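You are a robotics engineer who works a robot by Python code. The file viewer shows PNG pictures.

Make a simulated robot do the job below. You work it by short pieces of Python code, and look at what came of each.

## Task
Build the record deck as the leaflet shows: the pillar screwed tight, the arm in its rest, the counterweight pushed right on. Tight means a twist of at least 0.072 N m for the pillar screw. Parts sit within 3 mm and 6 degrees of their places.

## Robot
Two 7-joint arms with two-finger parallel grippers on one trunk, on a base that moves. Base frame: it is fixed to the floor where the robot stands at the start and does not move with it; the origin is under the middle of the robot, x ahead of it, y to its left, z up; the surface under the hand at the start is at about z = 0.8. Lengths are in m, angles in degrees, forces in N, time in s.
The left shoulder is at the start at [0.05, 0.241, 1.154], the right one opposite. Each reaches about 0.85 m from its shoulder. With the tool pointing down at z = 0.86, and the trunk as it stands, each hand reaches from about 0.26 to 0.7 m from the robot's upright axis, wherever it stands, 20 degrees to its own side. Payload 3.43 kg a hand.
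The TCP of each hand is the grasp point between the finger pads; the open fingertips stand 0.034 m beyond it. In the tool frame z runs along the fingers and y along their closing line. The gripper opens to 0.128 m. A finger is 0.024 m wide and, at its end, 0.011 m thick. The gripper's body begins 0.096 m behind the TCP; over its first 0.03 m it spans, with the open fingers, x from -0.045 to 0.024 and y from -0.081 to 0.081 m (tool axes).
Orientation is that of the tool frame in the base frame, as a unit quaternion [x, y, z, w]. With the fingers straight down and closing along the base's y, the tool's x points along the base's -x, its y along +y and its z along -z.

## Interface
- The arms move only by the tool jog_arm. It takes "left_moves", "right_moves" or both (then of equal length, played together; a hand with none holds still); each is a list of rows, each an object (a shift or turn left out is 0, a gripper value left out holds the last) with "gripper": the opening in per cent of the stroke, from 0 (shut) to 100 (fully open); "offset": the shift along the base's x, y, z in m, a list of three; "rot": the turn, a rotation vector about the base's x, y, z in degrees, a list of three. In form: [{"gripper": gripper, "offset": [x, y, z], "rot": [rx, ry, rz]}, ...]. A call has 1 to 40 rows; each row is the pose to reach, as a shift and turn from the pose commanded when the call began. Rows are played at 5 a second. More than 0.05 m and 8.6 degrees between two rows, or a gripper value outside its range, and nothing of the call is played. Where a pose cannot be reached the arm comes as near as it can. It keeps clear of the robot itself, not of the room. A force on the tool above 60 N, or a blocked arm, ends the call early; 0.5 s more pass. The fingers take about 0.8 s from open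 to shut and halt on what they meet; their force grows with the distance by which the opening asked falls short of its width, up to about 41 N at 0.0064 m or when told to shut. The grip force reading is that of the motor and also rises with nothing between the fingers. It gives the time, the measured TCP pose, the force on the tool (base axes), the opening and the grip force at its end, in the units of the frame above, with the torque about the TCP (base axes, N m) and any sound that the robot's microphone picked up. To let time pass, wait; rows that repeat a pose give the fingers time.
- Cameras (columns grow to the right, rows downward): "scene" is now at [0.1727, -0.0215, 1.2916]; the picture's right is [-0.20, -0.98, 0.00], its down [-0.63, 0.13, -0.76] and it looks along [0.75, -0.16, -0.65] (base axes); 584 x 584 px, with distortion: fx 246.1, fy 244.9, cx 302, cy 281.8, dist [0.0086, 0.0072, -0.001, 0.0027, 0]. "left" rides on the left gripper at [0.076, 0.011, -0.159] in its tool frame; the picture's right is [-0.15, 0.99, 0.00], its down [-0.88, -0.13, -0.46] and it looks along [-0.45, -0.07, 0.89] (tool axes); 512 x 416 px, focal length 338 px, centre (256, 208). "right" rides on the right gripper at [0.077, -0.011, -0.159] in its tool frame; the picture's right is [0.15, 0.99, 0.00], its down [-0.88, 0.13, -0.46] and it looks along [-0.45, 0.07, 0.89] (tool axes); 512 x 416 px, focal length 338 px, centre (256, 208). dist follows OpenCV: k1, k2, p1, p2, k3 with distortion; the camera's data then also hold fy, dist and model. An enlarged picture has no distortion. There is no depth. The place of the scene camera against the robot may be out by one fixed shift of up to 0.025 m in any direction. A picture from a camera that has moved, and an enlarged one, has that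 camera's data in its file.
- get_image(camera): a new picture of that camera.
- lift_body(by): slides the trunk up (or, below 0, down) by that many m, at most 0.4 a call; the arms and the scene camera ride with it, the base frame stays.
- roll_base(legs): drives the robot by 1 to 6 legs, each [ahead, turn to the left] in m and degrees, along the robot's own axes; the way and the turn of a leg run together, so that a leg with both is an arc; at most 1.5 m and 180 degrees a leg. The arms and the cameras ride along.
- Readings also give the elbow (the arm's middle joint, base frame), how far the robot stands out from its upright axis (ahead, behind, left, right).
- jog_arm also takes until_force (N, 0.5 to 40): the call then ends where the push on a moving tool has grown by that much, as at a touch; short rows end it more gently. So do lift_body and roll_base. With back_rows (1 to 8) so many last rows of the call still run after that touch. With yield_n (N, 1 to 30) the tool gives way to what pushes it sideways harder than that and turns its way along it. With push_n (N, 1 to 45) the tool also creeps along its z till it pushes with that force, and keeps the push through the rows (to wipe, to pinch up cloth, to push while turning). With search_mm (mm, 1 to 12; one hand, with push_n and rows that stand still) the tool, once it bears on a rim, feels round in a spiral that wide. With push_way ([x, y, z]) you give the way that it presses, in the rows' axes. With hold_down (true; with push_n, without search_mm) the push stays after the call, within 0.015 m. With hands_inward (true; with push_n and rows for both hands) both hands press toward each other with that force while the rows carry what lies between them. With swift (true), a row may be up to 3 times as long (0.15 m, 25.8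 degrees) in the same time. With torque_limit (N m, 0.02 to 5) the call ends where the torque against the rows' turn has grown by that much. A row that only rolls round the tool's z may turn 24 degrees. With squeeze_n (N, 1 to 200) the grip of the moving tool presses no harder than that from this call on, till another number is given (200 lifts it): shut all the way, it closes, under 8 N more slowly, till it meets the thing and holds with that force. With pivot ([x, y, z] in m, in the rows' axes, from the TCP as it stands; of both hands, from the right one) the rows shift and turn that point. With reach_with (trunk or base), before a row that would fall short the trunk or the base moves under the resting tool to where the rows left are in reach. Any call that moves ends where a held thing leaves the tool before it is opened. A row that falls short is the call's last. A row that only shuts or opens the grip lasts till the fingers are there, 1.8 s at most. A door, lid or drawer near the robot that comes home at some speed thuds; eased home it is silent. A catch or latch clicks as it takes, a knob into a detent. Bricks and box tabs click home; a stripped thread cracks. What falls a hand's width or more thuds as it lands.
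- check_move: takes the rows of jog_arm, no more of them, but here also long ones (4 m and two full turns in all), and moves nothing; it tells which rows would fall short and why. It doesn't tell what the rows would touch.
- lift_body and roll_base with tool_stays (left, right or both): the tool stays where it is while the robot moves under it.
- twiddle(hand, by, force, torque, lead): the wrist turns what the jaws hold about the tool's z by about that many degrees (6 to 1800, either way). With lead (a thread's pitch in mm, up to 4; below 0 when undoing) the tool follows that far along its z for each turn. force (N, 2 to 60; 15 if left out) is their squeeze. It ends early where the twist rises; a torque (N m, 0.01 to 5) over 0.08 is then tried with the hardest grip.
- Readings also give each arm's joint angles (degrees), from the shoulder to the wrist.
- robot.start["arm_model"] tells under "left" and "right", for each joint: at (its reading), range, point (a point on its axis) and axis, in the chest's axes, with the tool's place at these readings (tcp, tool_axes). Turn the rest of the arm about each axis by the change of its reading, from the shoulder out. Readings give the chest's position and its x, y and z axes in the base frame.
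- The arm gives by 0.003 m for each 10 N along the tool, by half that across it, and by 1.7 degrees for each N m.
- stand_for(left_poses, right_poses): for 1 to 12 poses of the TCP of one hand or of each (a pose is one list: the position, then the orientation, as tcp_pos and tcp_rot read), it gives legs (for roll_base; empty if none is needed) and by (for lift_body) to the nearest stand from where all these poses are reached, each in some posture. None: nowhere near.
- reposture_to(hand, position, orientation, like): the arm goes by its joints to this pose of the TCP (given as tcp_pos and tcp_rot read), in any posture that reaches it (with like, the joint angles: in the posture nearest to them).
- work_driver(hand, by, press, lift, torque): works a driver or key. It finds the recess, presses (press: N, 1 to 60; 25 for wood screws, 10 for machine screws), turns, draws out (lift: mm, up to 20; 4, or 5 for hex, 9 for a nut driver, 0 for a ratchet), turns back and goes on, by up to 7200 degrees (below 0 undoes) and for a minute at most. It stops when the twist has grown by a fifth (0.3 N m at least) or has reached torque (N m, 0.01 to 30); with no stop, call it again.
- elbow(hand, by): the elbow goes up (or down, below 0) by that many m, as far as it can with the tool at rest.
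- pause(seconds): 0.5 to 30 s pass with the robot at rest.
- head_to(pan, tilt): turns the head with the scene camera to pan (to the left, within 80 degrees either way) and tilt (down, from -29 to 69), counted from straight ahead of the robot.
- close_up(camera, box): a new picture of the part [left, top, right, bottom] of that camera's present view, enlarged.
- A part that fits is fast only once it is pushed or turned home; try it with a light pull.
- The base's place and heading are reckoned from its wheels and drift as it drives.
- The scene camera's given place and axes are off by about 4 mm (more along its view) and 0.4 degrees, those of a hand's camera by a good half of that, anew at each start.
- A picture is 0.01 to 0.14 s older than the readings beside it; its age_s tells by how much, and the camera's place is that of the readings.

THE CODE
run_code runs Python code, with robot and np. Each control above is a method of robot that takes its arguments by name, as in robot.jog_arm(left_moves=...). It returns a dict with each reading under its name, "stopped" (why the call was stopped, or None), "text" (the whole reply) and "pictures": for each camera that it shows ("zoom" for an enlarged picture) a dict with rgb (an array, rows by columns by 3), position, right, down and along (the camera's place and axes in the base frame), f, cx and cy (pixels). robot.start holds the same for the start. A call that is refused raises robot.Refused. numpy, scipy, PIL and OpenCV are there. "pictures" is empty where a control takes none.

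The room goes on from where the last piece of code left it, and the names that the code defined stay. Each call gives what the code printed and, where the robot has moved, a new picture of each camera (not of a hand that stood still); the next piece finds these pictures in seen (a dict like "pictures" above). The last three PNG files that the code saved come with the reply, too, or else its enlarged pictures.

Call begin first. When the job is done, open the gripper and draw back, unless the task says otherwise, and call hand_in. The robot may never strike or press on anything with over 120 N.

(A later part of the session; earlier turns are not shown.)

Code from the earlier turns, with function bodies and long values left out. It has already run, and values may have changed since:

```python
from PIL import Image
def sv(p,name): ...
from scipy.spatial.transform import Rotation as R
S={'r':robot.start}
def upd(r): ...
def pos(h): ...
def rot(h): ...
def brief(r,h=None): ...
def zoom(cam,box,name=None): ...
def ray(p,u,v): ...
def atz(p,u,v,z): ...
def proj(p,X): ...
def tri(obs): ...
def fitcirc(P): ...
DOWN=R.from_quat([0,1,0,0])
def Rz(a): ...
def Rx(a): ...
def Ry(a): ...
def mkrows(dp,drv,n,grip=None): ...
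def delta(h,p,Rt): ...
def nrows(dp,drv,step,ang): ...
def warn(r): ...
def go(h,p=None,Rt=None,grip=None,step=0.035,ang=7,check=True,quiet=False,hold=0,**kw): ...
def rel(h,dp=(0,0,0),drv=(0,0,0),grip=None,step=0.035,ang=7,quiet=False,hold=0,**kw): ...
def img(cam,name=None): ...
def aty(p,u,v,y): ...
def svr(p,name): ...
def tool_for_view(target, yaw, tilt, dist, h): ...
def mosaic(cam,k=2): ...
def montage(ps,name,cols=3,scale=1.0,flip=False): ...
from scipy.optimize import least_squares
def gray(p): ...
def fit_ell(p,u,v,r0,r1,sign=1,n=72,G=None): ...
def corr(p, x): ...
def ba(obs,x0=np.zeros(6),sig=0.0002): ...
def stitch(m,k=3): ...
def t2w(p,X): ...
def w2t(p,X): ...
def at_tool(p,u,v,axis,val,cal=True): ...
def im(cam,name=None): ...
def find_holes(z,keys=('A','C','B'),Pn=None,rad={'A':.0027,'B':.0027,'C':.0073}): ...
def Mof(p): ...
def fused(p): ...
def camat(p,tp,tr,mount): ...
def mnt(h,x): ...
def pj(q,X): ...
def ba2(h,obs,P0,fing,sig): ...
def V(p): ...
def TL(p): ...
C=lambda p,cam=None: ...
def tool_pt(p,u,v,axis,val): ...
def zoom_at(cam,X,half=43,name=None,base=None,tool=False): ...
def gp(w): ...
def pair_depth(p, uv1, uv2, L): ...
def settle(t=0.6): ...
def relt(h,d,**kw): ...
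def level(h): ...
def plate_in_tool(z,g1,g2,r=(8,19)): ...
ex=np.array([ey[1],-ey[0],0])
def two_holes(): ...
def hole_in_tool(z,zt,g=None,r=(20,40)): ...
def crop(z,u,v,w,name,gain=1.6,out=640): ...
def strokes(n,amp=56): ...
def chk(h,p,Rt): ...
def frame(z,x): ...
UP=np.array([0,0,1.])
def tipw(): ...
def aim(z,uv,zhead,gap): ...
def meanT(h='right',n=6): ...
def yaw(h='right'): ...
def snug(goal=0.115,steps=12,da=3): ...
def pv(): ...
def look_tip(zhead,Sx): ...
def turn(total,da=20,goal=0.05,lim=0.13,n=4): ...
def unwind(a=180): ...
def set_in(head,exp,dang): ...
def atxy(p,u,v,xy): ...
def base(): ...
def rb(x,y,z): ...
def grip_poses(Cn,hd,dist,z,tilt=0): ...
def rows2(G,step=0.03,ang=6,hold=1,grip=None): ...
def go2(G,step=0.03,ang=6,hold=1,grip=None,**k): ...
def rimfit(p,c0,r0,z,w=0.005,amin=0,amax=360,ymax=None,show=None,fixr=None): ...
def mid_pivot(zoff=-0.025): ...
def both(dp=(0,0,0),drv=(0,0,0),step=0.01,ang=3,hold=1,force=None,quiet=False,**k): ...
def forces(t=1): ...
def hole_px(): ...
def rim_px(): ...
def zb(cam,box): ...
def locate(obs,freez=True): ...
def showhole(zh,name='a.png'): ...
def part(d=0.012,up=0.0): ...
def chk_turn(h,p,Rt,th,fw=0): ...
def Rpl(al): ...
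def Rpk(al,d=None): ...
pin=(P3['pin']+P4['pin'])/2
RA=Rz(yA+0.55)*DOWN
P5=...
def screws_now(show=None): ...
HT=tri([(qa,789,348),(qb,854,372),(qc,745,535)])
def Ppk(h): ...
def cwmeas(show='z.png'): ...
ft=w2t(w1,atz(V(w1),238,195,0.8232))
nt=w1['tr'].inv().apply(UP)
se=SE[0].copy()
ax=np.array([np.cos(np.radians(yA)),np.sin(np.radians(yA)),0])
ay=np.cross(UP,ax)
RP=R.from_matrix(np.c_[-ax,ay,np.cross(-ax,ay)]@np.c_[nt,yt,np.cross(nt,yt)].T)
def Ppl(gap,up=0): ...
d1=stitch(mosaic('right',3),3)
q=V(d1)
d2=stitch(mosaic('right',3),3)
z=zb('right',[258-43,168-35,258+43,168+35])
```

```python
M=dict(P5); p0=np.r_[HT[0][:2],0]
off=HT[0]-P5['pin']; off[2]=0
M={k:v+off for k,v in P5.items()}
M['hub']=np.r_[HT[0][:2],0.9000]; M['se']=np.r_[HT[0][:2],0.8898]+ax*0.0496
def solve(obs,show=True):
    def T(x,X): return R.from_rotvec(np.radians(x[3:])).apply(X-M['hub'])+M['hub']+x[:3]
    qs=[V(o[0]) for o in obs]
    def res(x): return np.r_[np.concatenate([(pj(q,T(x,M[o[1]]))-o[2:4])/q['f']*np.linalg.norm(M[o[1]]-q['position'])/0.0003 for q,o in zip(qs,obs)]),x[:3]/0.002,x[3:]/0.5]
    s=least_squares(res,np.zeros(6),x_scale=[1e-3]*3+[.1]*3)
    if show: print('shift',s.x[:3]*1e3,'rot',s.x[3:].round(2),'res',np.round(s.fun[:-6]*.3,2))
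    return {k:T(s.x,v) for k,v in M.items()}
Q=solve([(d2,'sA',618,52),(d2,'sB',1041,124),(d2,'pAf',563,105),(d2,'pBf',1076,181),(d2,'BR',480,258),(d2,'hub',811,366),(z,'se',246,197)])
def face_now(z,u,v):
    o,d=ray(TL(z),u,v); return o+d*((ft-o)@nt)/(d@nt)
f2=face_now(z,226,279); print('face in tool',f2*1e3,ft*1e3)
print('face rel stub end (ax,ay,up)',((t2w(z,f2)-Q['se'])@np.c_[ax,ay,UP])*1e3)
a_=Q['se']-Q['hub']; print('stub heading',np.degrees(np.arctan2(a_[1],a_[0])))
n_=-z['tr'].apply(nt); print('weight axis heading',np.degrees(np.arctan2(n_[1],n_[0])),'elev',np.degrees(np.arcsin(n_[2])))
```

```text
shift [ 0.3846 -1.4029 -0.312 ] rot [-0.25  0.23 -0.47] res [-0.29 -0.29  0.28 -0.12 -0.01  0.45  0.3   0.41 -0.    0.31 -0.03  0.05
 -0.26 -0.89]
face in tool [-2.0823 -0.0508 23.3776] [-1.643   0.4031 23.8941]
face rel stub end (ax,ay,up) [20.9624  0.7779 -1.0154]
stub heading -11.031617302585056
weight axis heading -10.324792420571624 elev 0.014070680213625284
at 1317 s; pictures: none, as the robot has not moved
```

```python
M['se'][2]=0.8908
ft=f2
rel('right',-ax*0.015-ay*0.0008+UP*0.002,[0,0,-0.4],step=0.003,until_force=3,pivot=[float(x) for x in rot('right').apply(ft)]); r=settle(0.8)
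d3=stitch(mosaic('right',3),3)
z=zb('right',[258-43,172-35,258+43,172+35]); sv(z,'z.png')
print('pred stub end',proj(V(z),Q['se']+UP*0.001),'face',proj(TL(z),ft),((t2w(z,ft)-Q['se']-UP*0.001)@np.c_[ax,ay,UP])*1e3)
Image.fromarray(d3['rgb'][:750,450:1150]).save('d3.png')
```

```text
right pos [0.6478, -0.5006, 0.9064] rot [0.09, 0.935, -0.034, 0.342] F [0.0, -0.2, -1.1] T [-0.01, 0.04, 0.02] w 0.0268 gf 38.4
stopped None t 1318.6
pred stub end [219.7916 232.5982] face [226.  255.2] [ 5.344   0.7276 -0.5419]
at 1319 s; pictures: scene, right, z.png, d3.png
```

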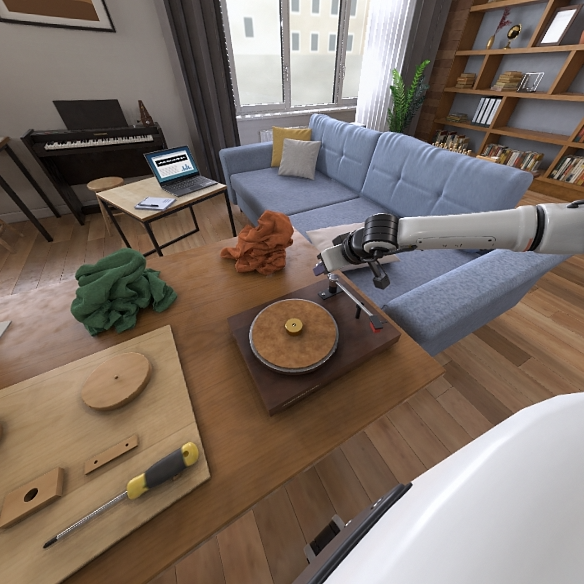

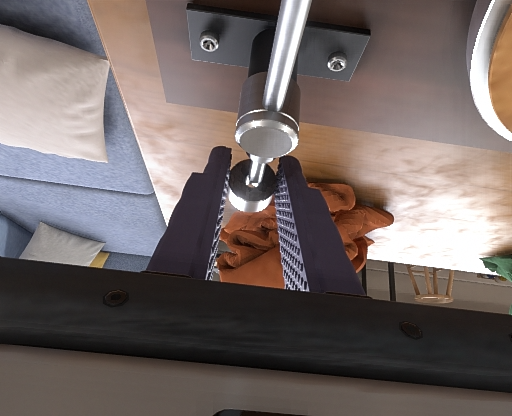

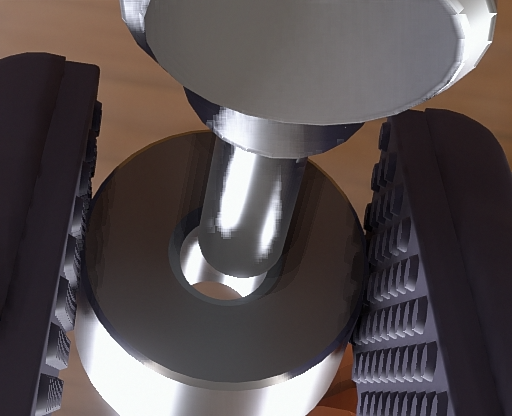

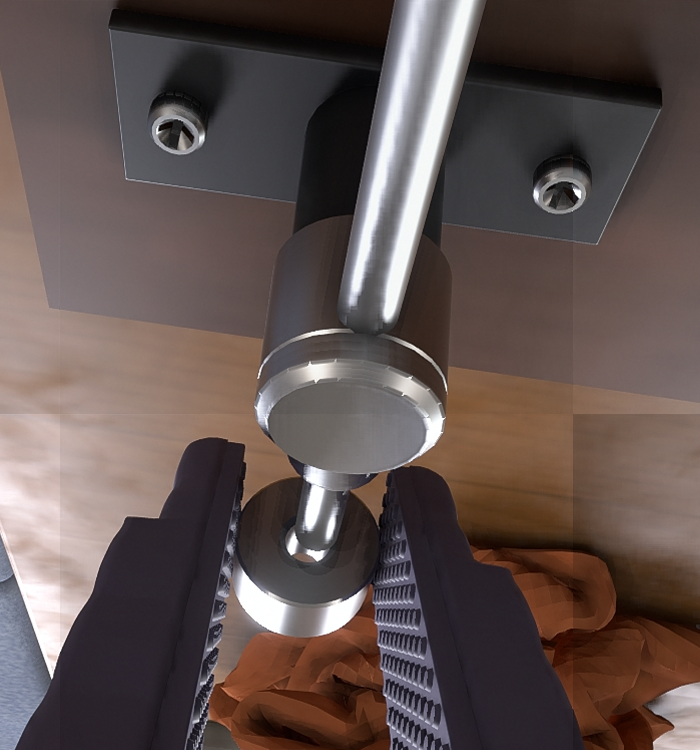

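```python
Q=solve([(d3,'sA',627,133),(d3,'sB',1010,194),(d3,'pAf',576,179),(d3,'pBf',1047,243),(d3,'pAn',560,26),(d3,'pBn',1112,105),(d3,'BR',498,307),(d3,'hub',798,428),(z,'se',241,238)])
f2=face_now(z,226,255); print('face in tool',f2*1e3)
e_=((t2w(z,f2)-Q['se'])@np.c_[ax,ay,UP]); print('face rel stub end (ax,ay,up)',e_*1e3)
a_=Q['se']-Q['hub']; print('stub heading',np.degrees(np.arctan2(a_[1],a_[0])))
n_=-z['tr'].apply(nt); print('weight axis heading',np.degrees(np.arctan2(n_[1],n_[0])),'elev',np.degrees(np.arcsin(n_[2])))
```

```text
shift [0.1933 0.0831 0.5878] rot [-0.27  0.62 -0.16] res [-0.7   0.09  0.45 -0.08 -0.19  0.08  0.28 -0.12  0.54 -0.05 -0.29  0.2
  0.16  0.11  0.03 -0.26 -0.31 -0.01]
face in tool [-2.0685 -0.0528 23.3939]
face rel stub end (ax,ay,up) [ 5.8606 -0.9535 -1.1373]
stub heading -10.739524173910155
weight axis heading -10.874746028873107 elev -0.07791325291918297
at 1319 s; pictures: none, as the robot has not moved
```

```python
rel('right',-ax*0.0035+ay*0.0007+UP*0.0008,step=0.001,until_force=2.5); r=settle(0.8); print(r['right_mean force'])
z=zb('right',[258-43,172-35,258+43,172+35]); sv(z,'z.png')
print('pred stub end',proj(V(z),Q['se']),'face',proj(TL(z),ft),((t2w(z,ft)-Q['se'])@np.c_[ax,ay,UP])*1e3)
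```

```text
right pos [0.6449, -0.5002, 0.9079] rot [0.09, 0.935, -0.034, 0.342] F [0.4, 0.2, -1.6] T [0.0, 0.03, -0.01] w 0.0268 gf 38.2
stopped None t 1320.3
[0.02, -0.17, -0.72]
pred stub end [239.7493 239.6057] face [226.  255.2] [ 2.838  -1.1051  0.484 ]
at 1321 s; pictures: scene, z.png
```

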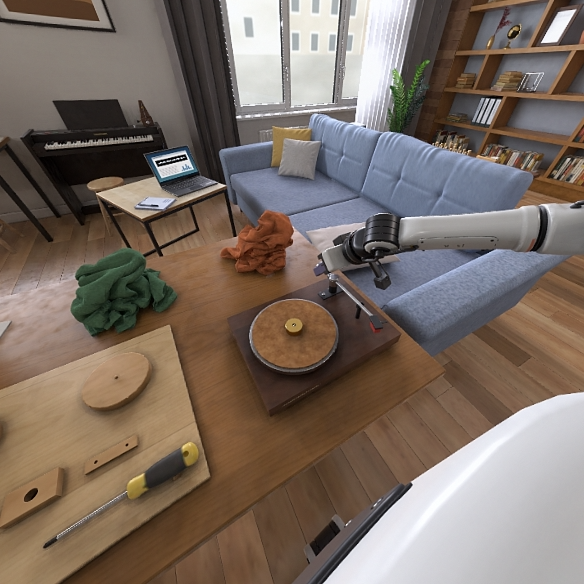

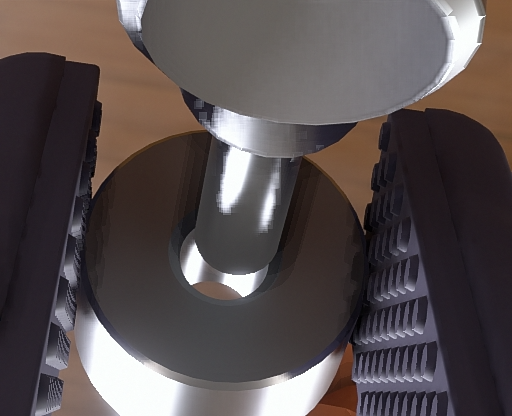

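```python
rows=[{'offset':[float(x) for x in (-ax*0.001*i+ay*0.0007*min(1,i/2))]} for i in range(1,9)]
r=upd(robot.jog_arm(right_moves=rows,until_force=3)); warn(r); r=settle(0.8); F=np.array(r['right_mean force']); print('F ax,ay,up',F@np.c_[ax,ay,UP])
z=zb('right',[258-43,172-35,258+43,172+35]); sv(z,'z.png')
print(((t2w(z,ft)-Q['se'])@np.c_[ax,ay,UP])*1e3)
```

```text
F ax,ay,up [-0.0237  0.1278 -0.76  ]
[-4.0889  0.0512  0.584 ]
at 1324 s; pictures: scene, right, z.png
```

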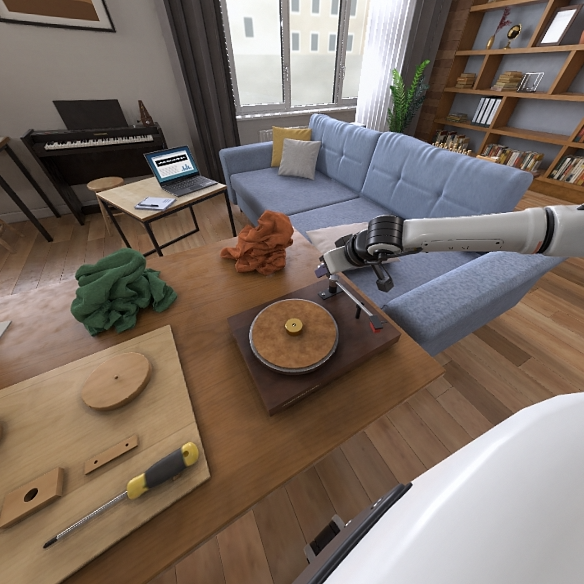

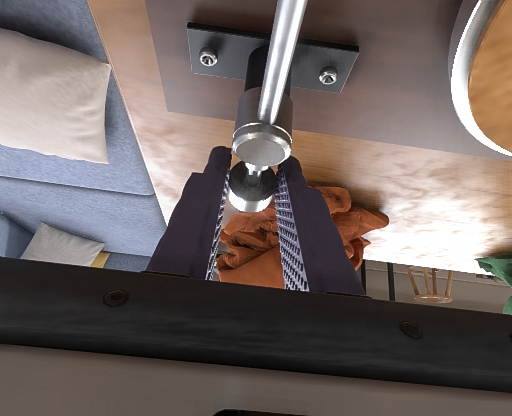

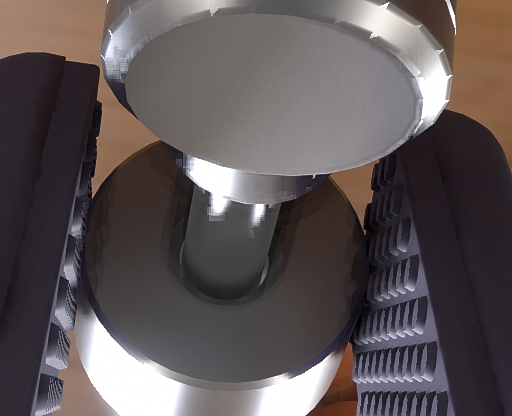

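```python
def slide(d,uf=4,lat=(0,0)):
    r=rel('right',-ax*d+ay*lat[0]+UP*lat[1],step=0.001,until_force=uf,quiet=True); st=r['stopped']; tx=r['text']
    r=settle(0.8); F=np.array(r['right_mean force'])@np.c_[ax,ay,UP]+[0,0,0.7]
    p=pos('right')+rot('right').apply(ft)
    print('stop',bool(st),'F',F.round(1),'T',r['right_torque'],'face',(((p-Q['se'])@np.c_[ax,ay,UP])*1e3).round(1),'w',r['right_grip_width'],[l for l in tx.split('\n') if 'sound' in l.lower() or 'hear' in l.lower()])
    return F,st
lat=(0,0)
for i in range(3):
    F,st=slide(0.005,4,lat)
    lat=tuple(np.clip(F[1:]*0.00015,-0.0006,0.0006))
    if st: break
z=zb('right',[258-64,172-52,258+64,172+52]); sv(z,'z.png')
```

```text
stop False F [0.5 0.5 1. ] T [-0.02, 0.0, -0.03] face [-10.   -0.5  -0.2] w 0.0268 []
stop False F [-0.1 -0.1  0.1] T [-0.02, 0.02, -0.02] face [-13.7  -1.2   0.3] w 0.0268 []
stop False F [ 0.1 -0.1  0.9] T [0.01, -0.03, 0.03] face [-19.3  -0.5  -0.6] w 0.0268 []
at 1330 s; pictures: scene, right, z.png
```

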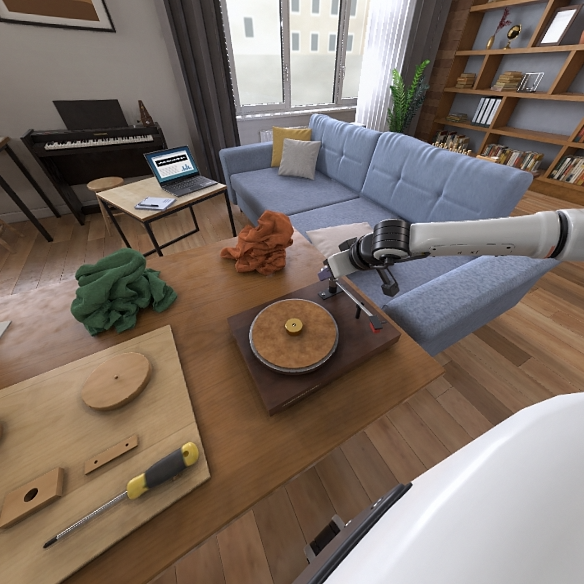

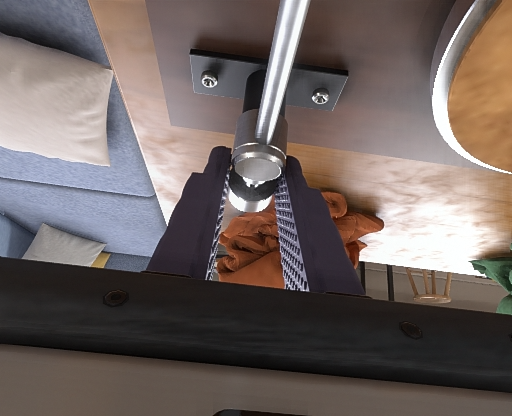

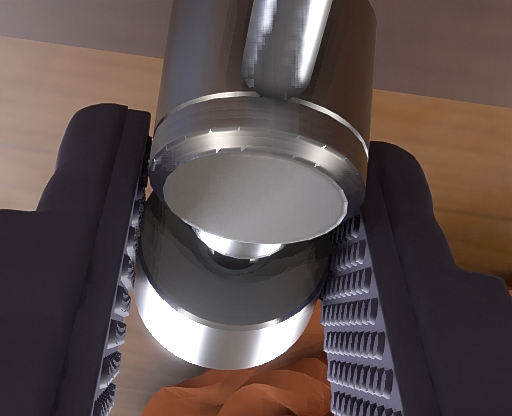

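```python
for i in range(3):
    F,st=slide(0.005,5,lat)
    lat=tuple(np.clip(F[1:]*0.00015,-0.0006,0.0006))
    if st or F[0]>3: break
z=zb('right',[258-64,172-52,258+64,172+52]); sv(z,'z.png')
zoom('scene',[300,245,370,315],'zs.png');
```

```text
stop False F [ 0.9 -0.5  3.4] T [0.0, -0.05, 0.01] face [-24.6  -0.6  -0.8] w 0.0268 []
stop False F [-0.   0.3  0.2] T [0.0, 0.0, 0.02] face [-30.8  -0.4   0.5] w 0.0268 []
  >> stopped in row 5 (right hand): the force on the tool changed by as much as was asked; the commanded pose now lies on the row's line, as far along as the tool got
stop True F [ 0.6  0.1 -0.2] T [0.02, 0.02, -0.02] face [-31.1  -0.2   0.8] w 0.0268 []
at 1337 s; pictures: scene, right, z.png, zs.png
```

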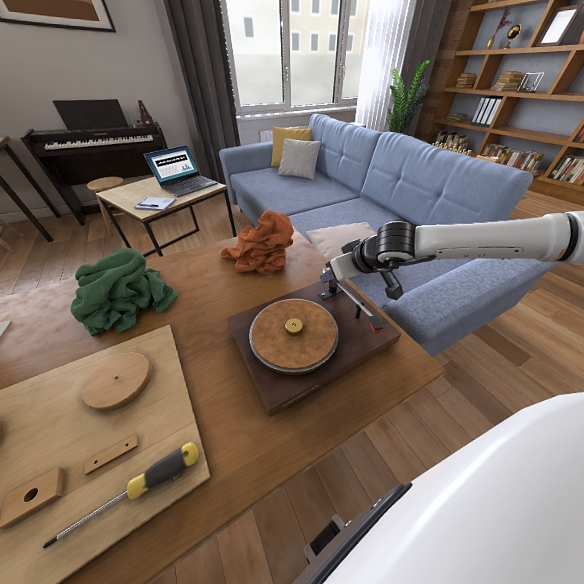

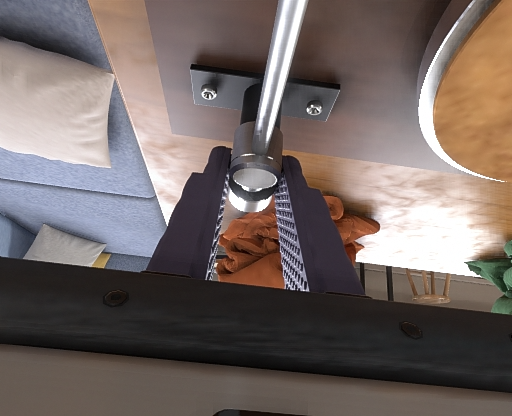

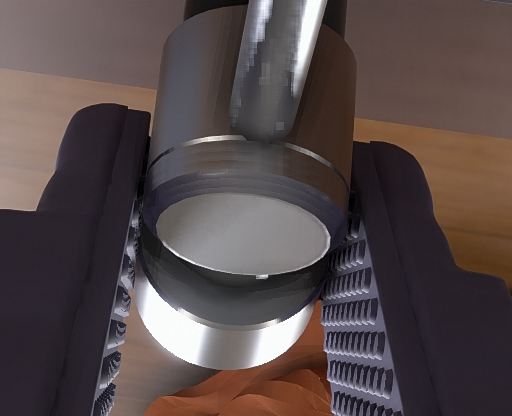

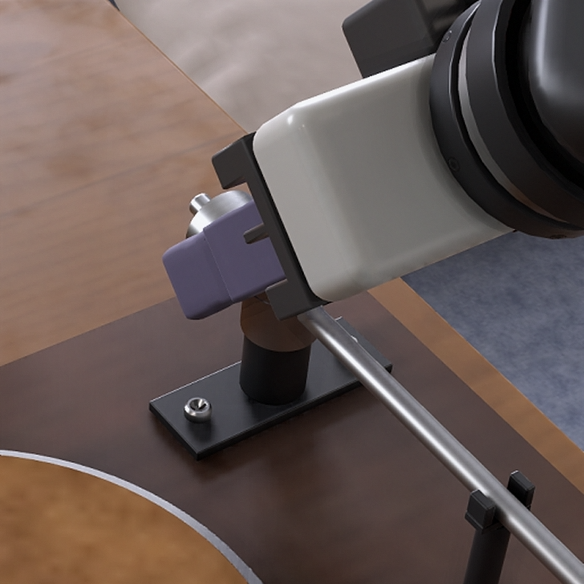

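```python
F,st=slide(0.0015,6)
if F[0]<2.5 and not st: F,st=slide(0.001,6)
```

```text
stop False F [ 4.4 -0.3 -0.2] T [0.02, -0.03, 0.01] face [-31.1  -0.2   1. ] w 0.0268 []
at 1339 s; pictures: scene
```

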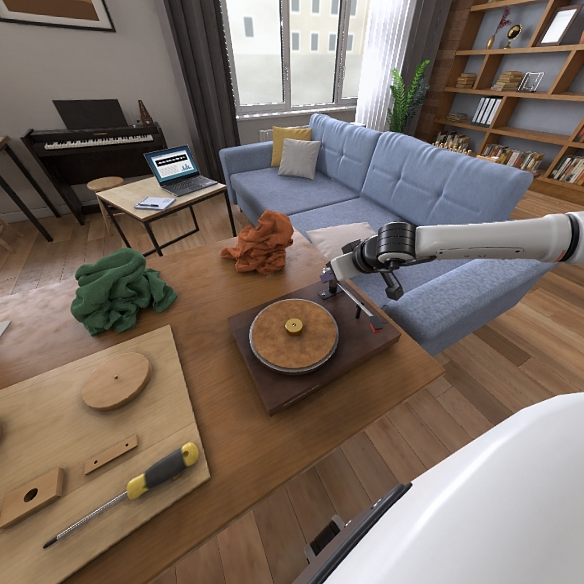

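```python
rel('right',ax*0.0006,quiet=True); r=settle(0.5); print(r['right_mean force'])
rel('right',grip=gp(0.034),hold=2); rel('right',grip=gp(0.05),hold=2)
rel('right',UP*0.07,step=0.006,until_force=4)
go('right',np.r_[pin[:2],0.985]+ex*0.0,RA,grip=gp(0.08),step=0.02,ang=6,quiet=True)
go('right',np.r_[pin[:2],0.965]+ex*0.09,RA,step=0.02); settle(0.8)
f1=stitch(mosaic('right',3),3); sv(f1,'f1.png')
f1z=zoom_at('right',M['hub']+ax*0.02-UP*0.009,55,'z.png')
zoom('scene',[305,255,395,345],'zs.png');
```

```text
[3.18, 0.12, -0.69]
right pos [0.6126, -0.4925, 0.9081] rot [0.089, 0.934, -0.032, 0.344] F [-0.4, 0.5, 0.3] T [-0.02, -0.04, 0.0] w 0.0342 gf 0.1
stopped None t 1340.6
right pos [0.6127, -0.4925, 0.9081] rot [0.089, 0.934, -0.032, 0.344] F [-1.5, 0.1, -0.6] T [0.02, -0.05, 0.02] w 0.0502 gf 0.1
stopped None t 1341.8
right pos [0.6123, -0.4937, 0.9771] rot [0.089, 0.934, -0.032, 0.344] F [-0.3, -1.2, -0.2] T [0.03, 0.01, 0.01] w 0.0502 gf 0.1
stopped None t 1345.0
right pos [0.7012, -0.5083, 0.9656] rot [0.089, 0.996, 0.0, -0.001] F [-0.5, -0.2, 0.1] T [0.01, 0.01, -0.01] w 0.0798 gf 0.1
stopped None t 1348.4
at 1349 s; pictures: scene, right, f1.png, z.png, zs.png
```

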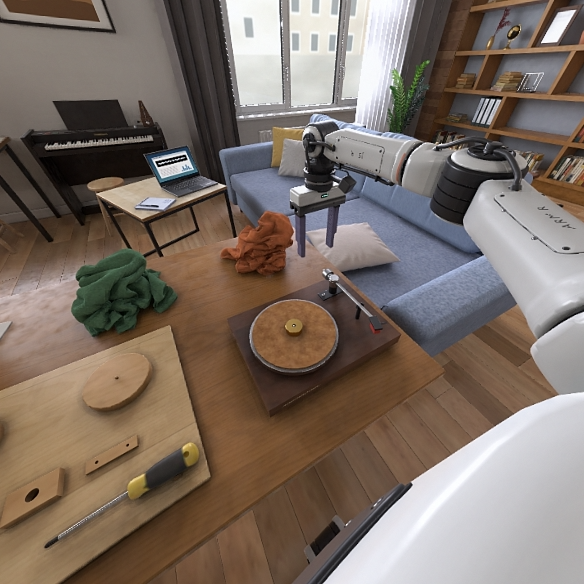

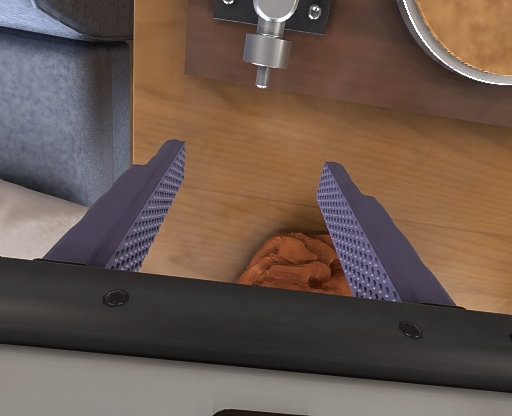

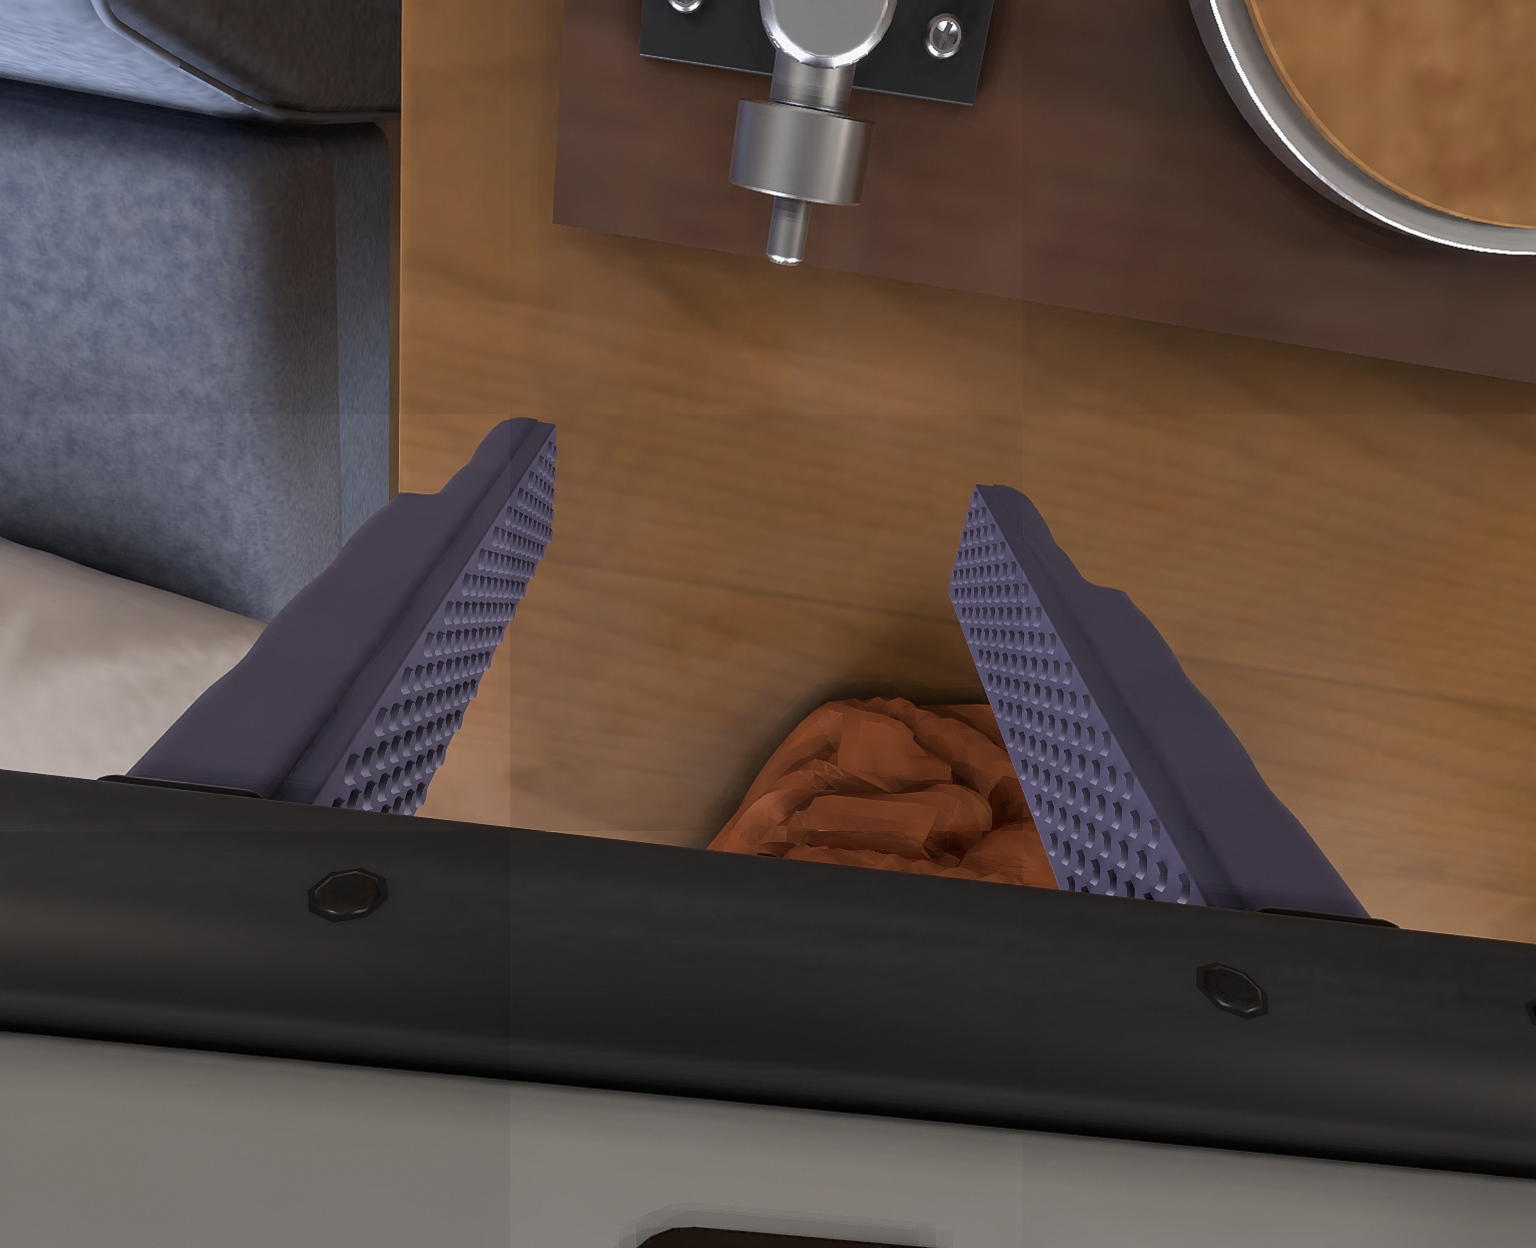

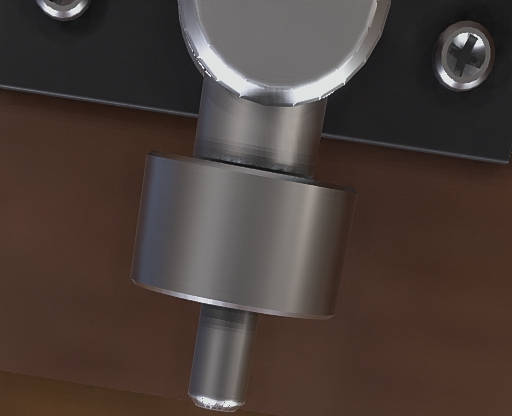

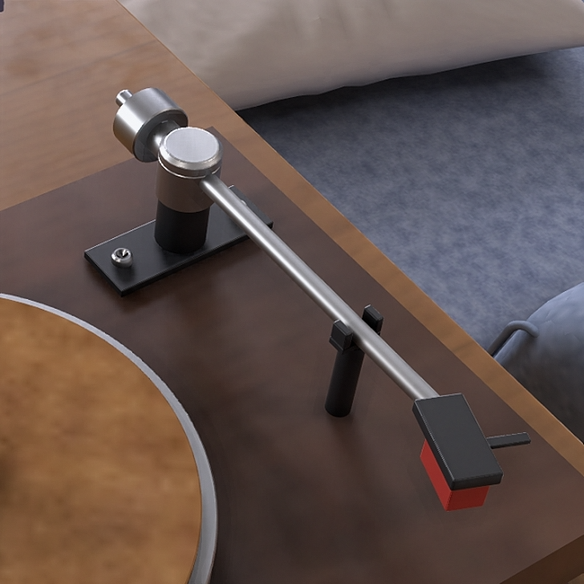

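```python
settle(15)
f2z=zoom_at('right',M['hub']+ax*0.02-UP*0.009,55)
montage([f1z,f2z],'cmp.png',cols=2)
go('right',np.array([0.585,-0.40,1.13]),Rz(-10.6)*Ry(12)*DOWN,grip=100,step=0.03); settle(0.8)
f3=stitch(mosaic('right',3),3); sv(f3,'f3.png')
```

```text
right pos [0.5832, -0.4035, 1.1295] rot [0.089, 0.991, 0.007, -0.102] F [0.5, -0.4, 0.6] T [0.02, -0.01, 0.01] w 0.128 gf 0.1
stopped None t 1366.3
at 1367 s; pictures: scene, right, cmp.png, f3.png
```

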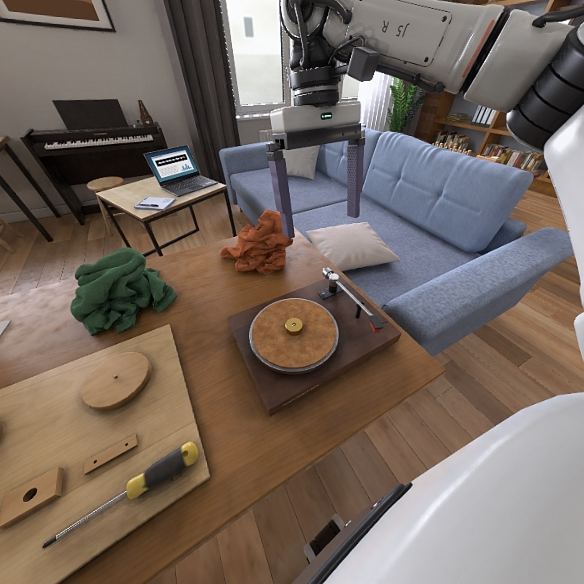

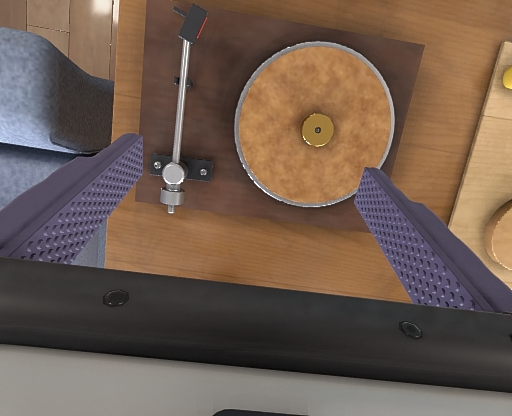

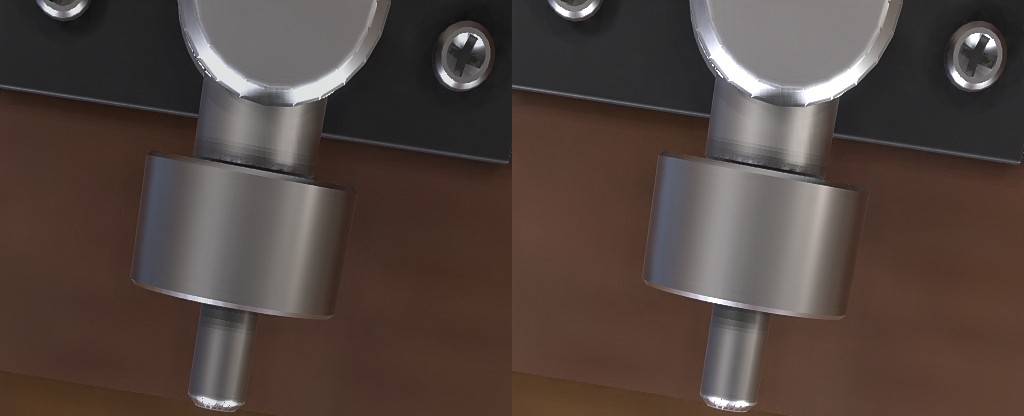

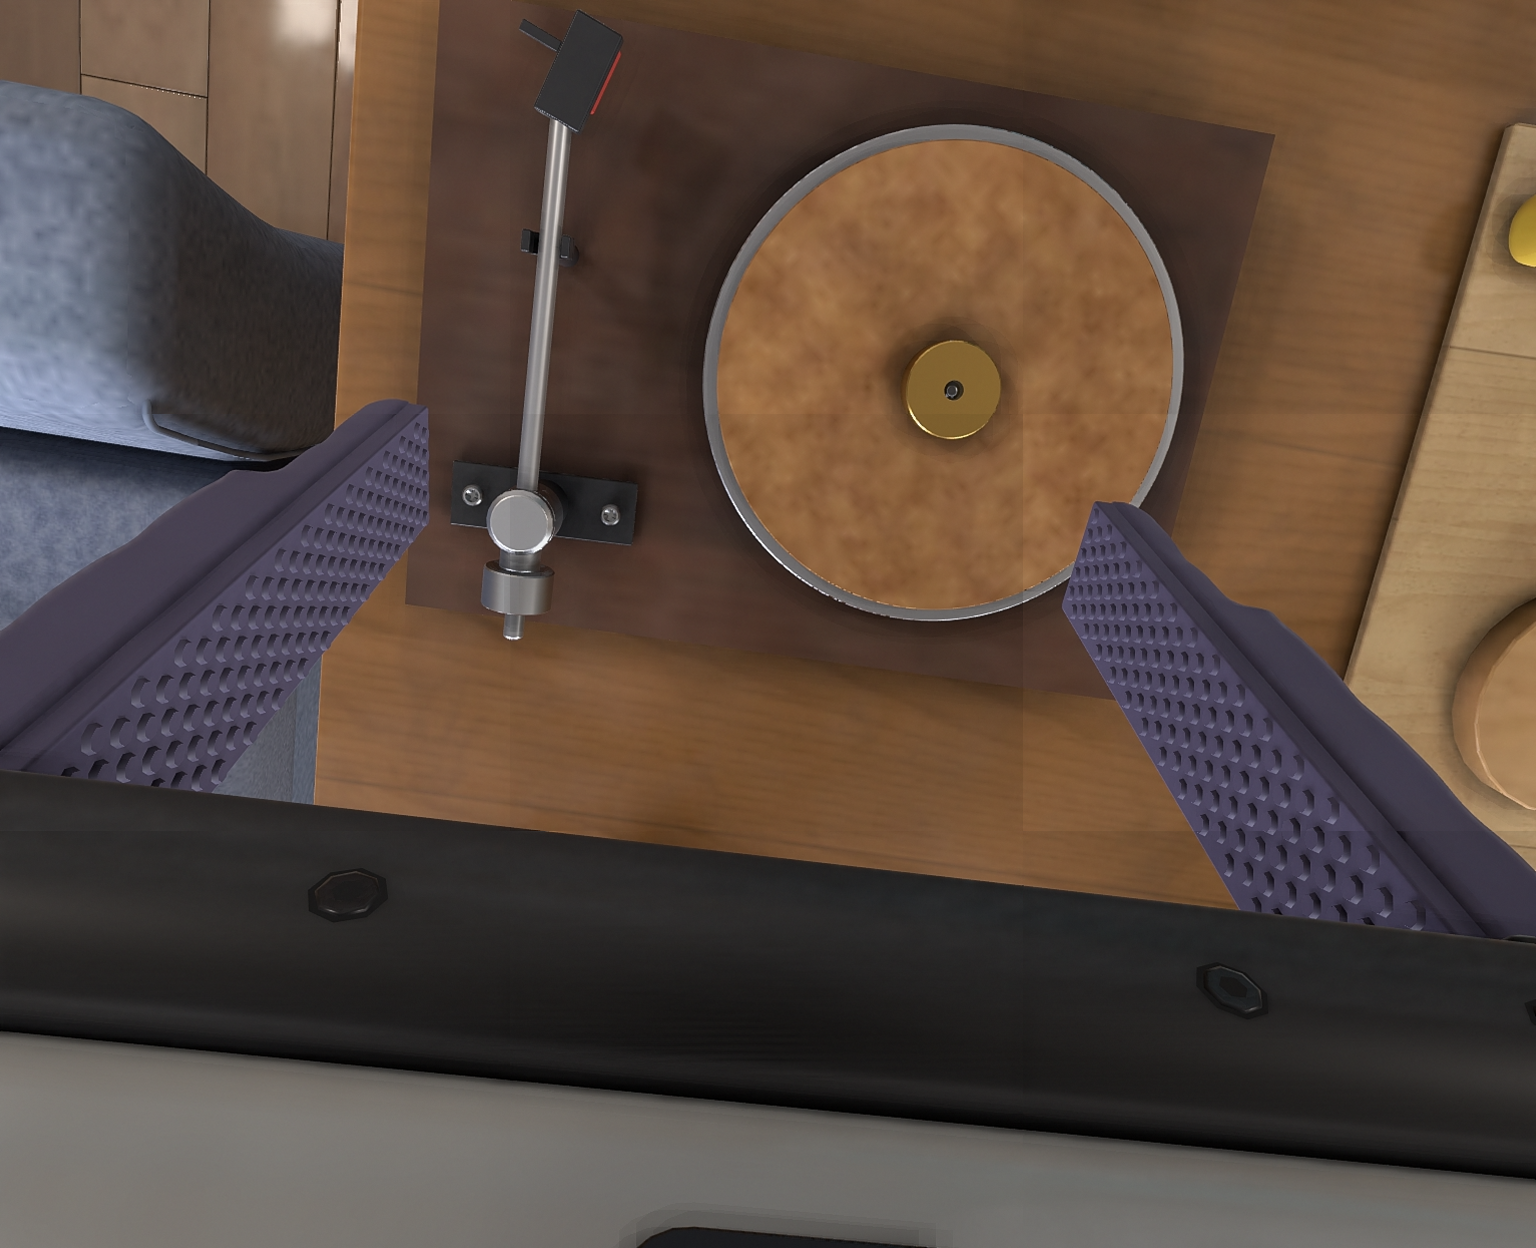

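```python
go('right',rb(0.36,-0.40,1.12),Rz(-10)*DOWN,grip=100,step=0.03); 
upd(robot.head_to(pan=-15,tilt=42)); r=settle(1.0)
print(r['left_tcp_pos'],r['left_grip_width'],r['right_tcp_pos'],r['right_grip_width'])
zoom('scene',[300,250,500,450],'zs.png');
```

```text
right pos [0.4731, -0.4594, 1.1187] rot [0.089, 0.996, -0.002, 0.0] F [0.7, 0.3, 0.1] T [-0.02, 0.02, 0.01] w 0.128 gf 0.0
stopped None t 1368.5
[0.6169, 0.3456, 1.0797] 0.1279 [0.4732, -0.4593, 1.1185] 0.128
at 1371 s; pictures: scene, right, zs.png
```

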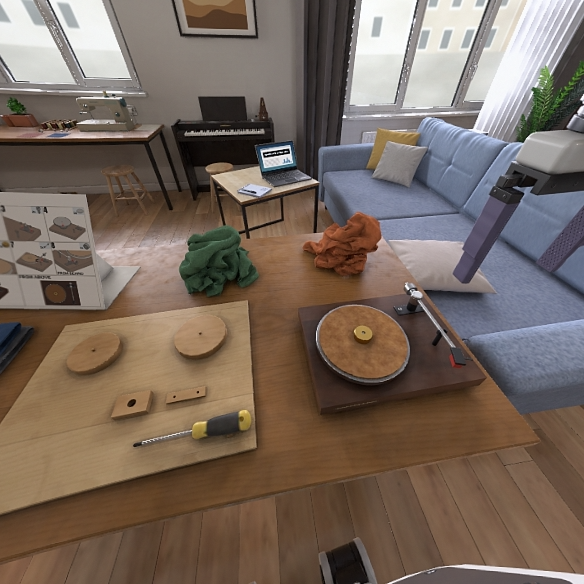

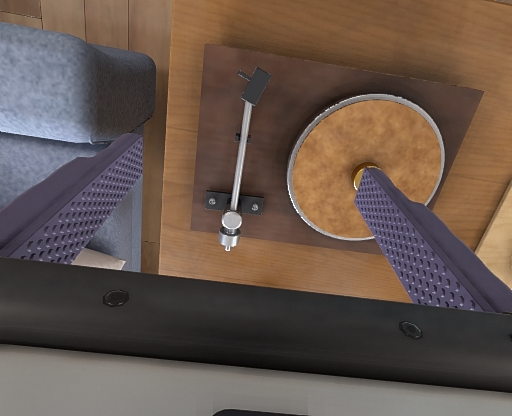

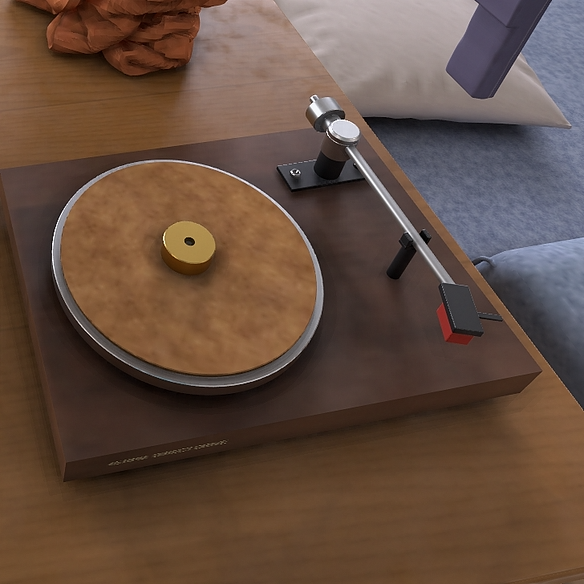

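Request:
hand_in()

```text
Handed in.
```

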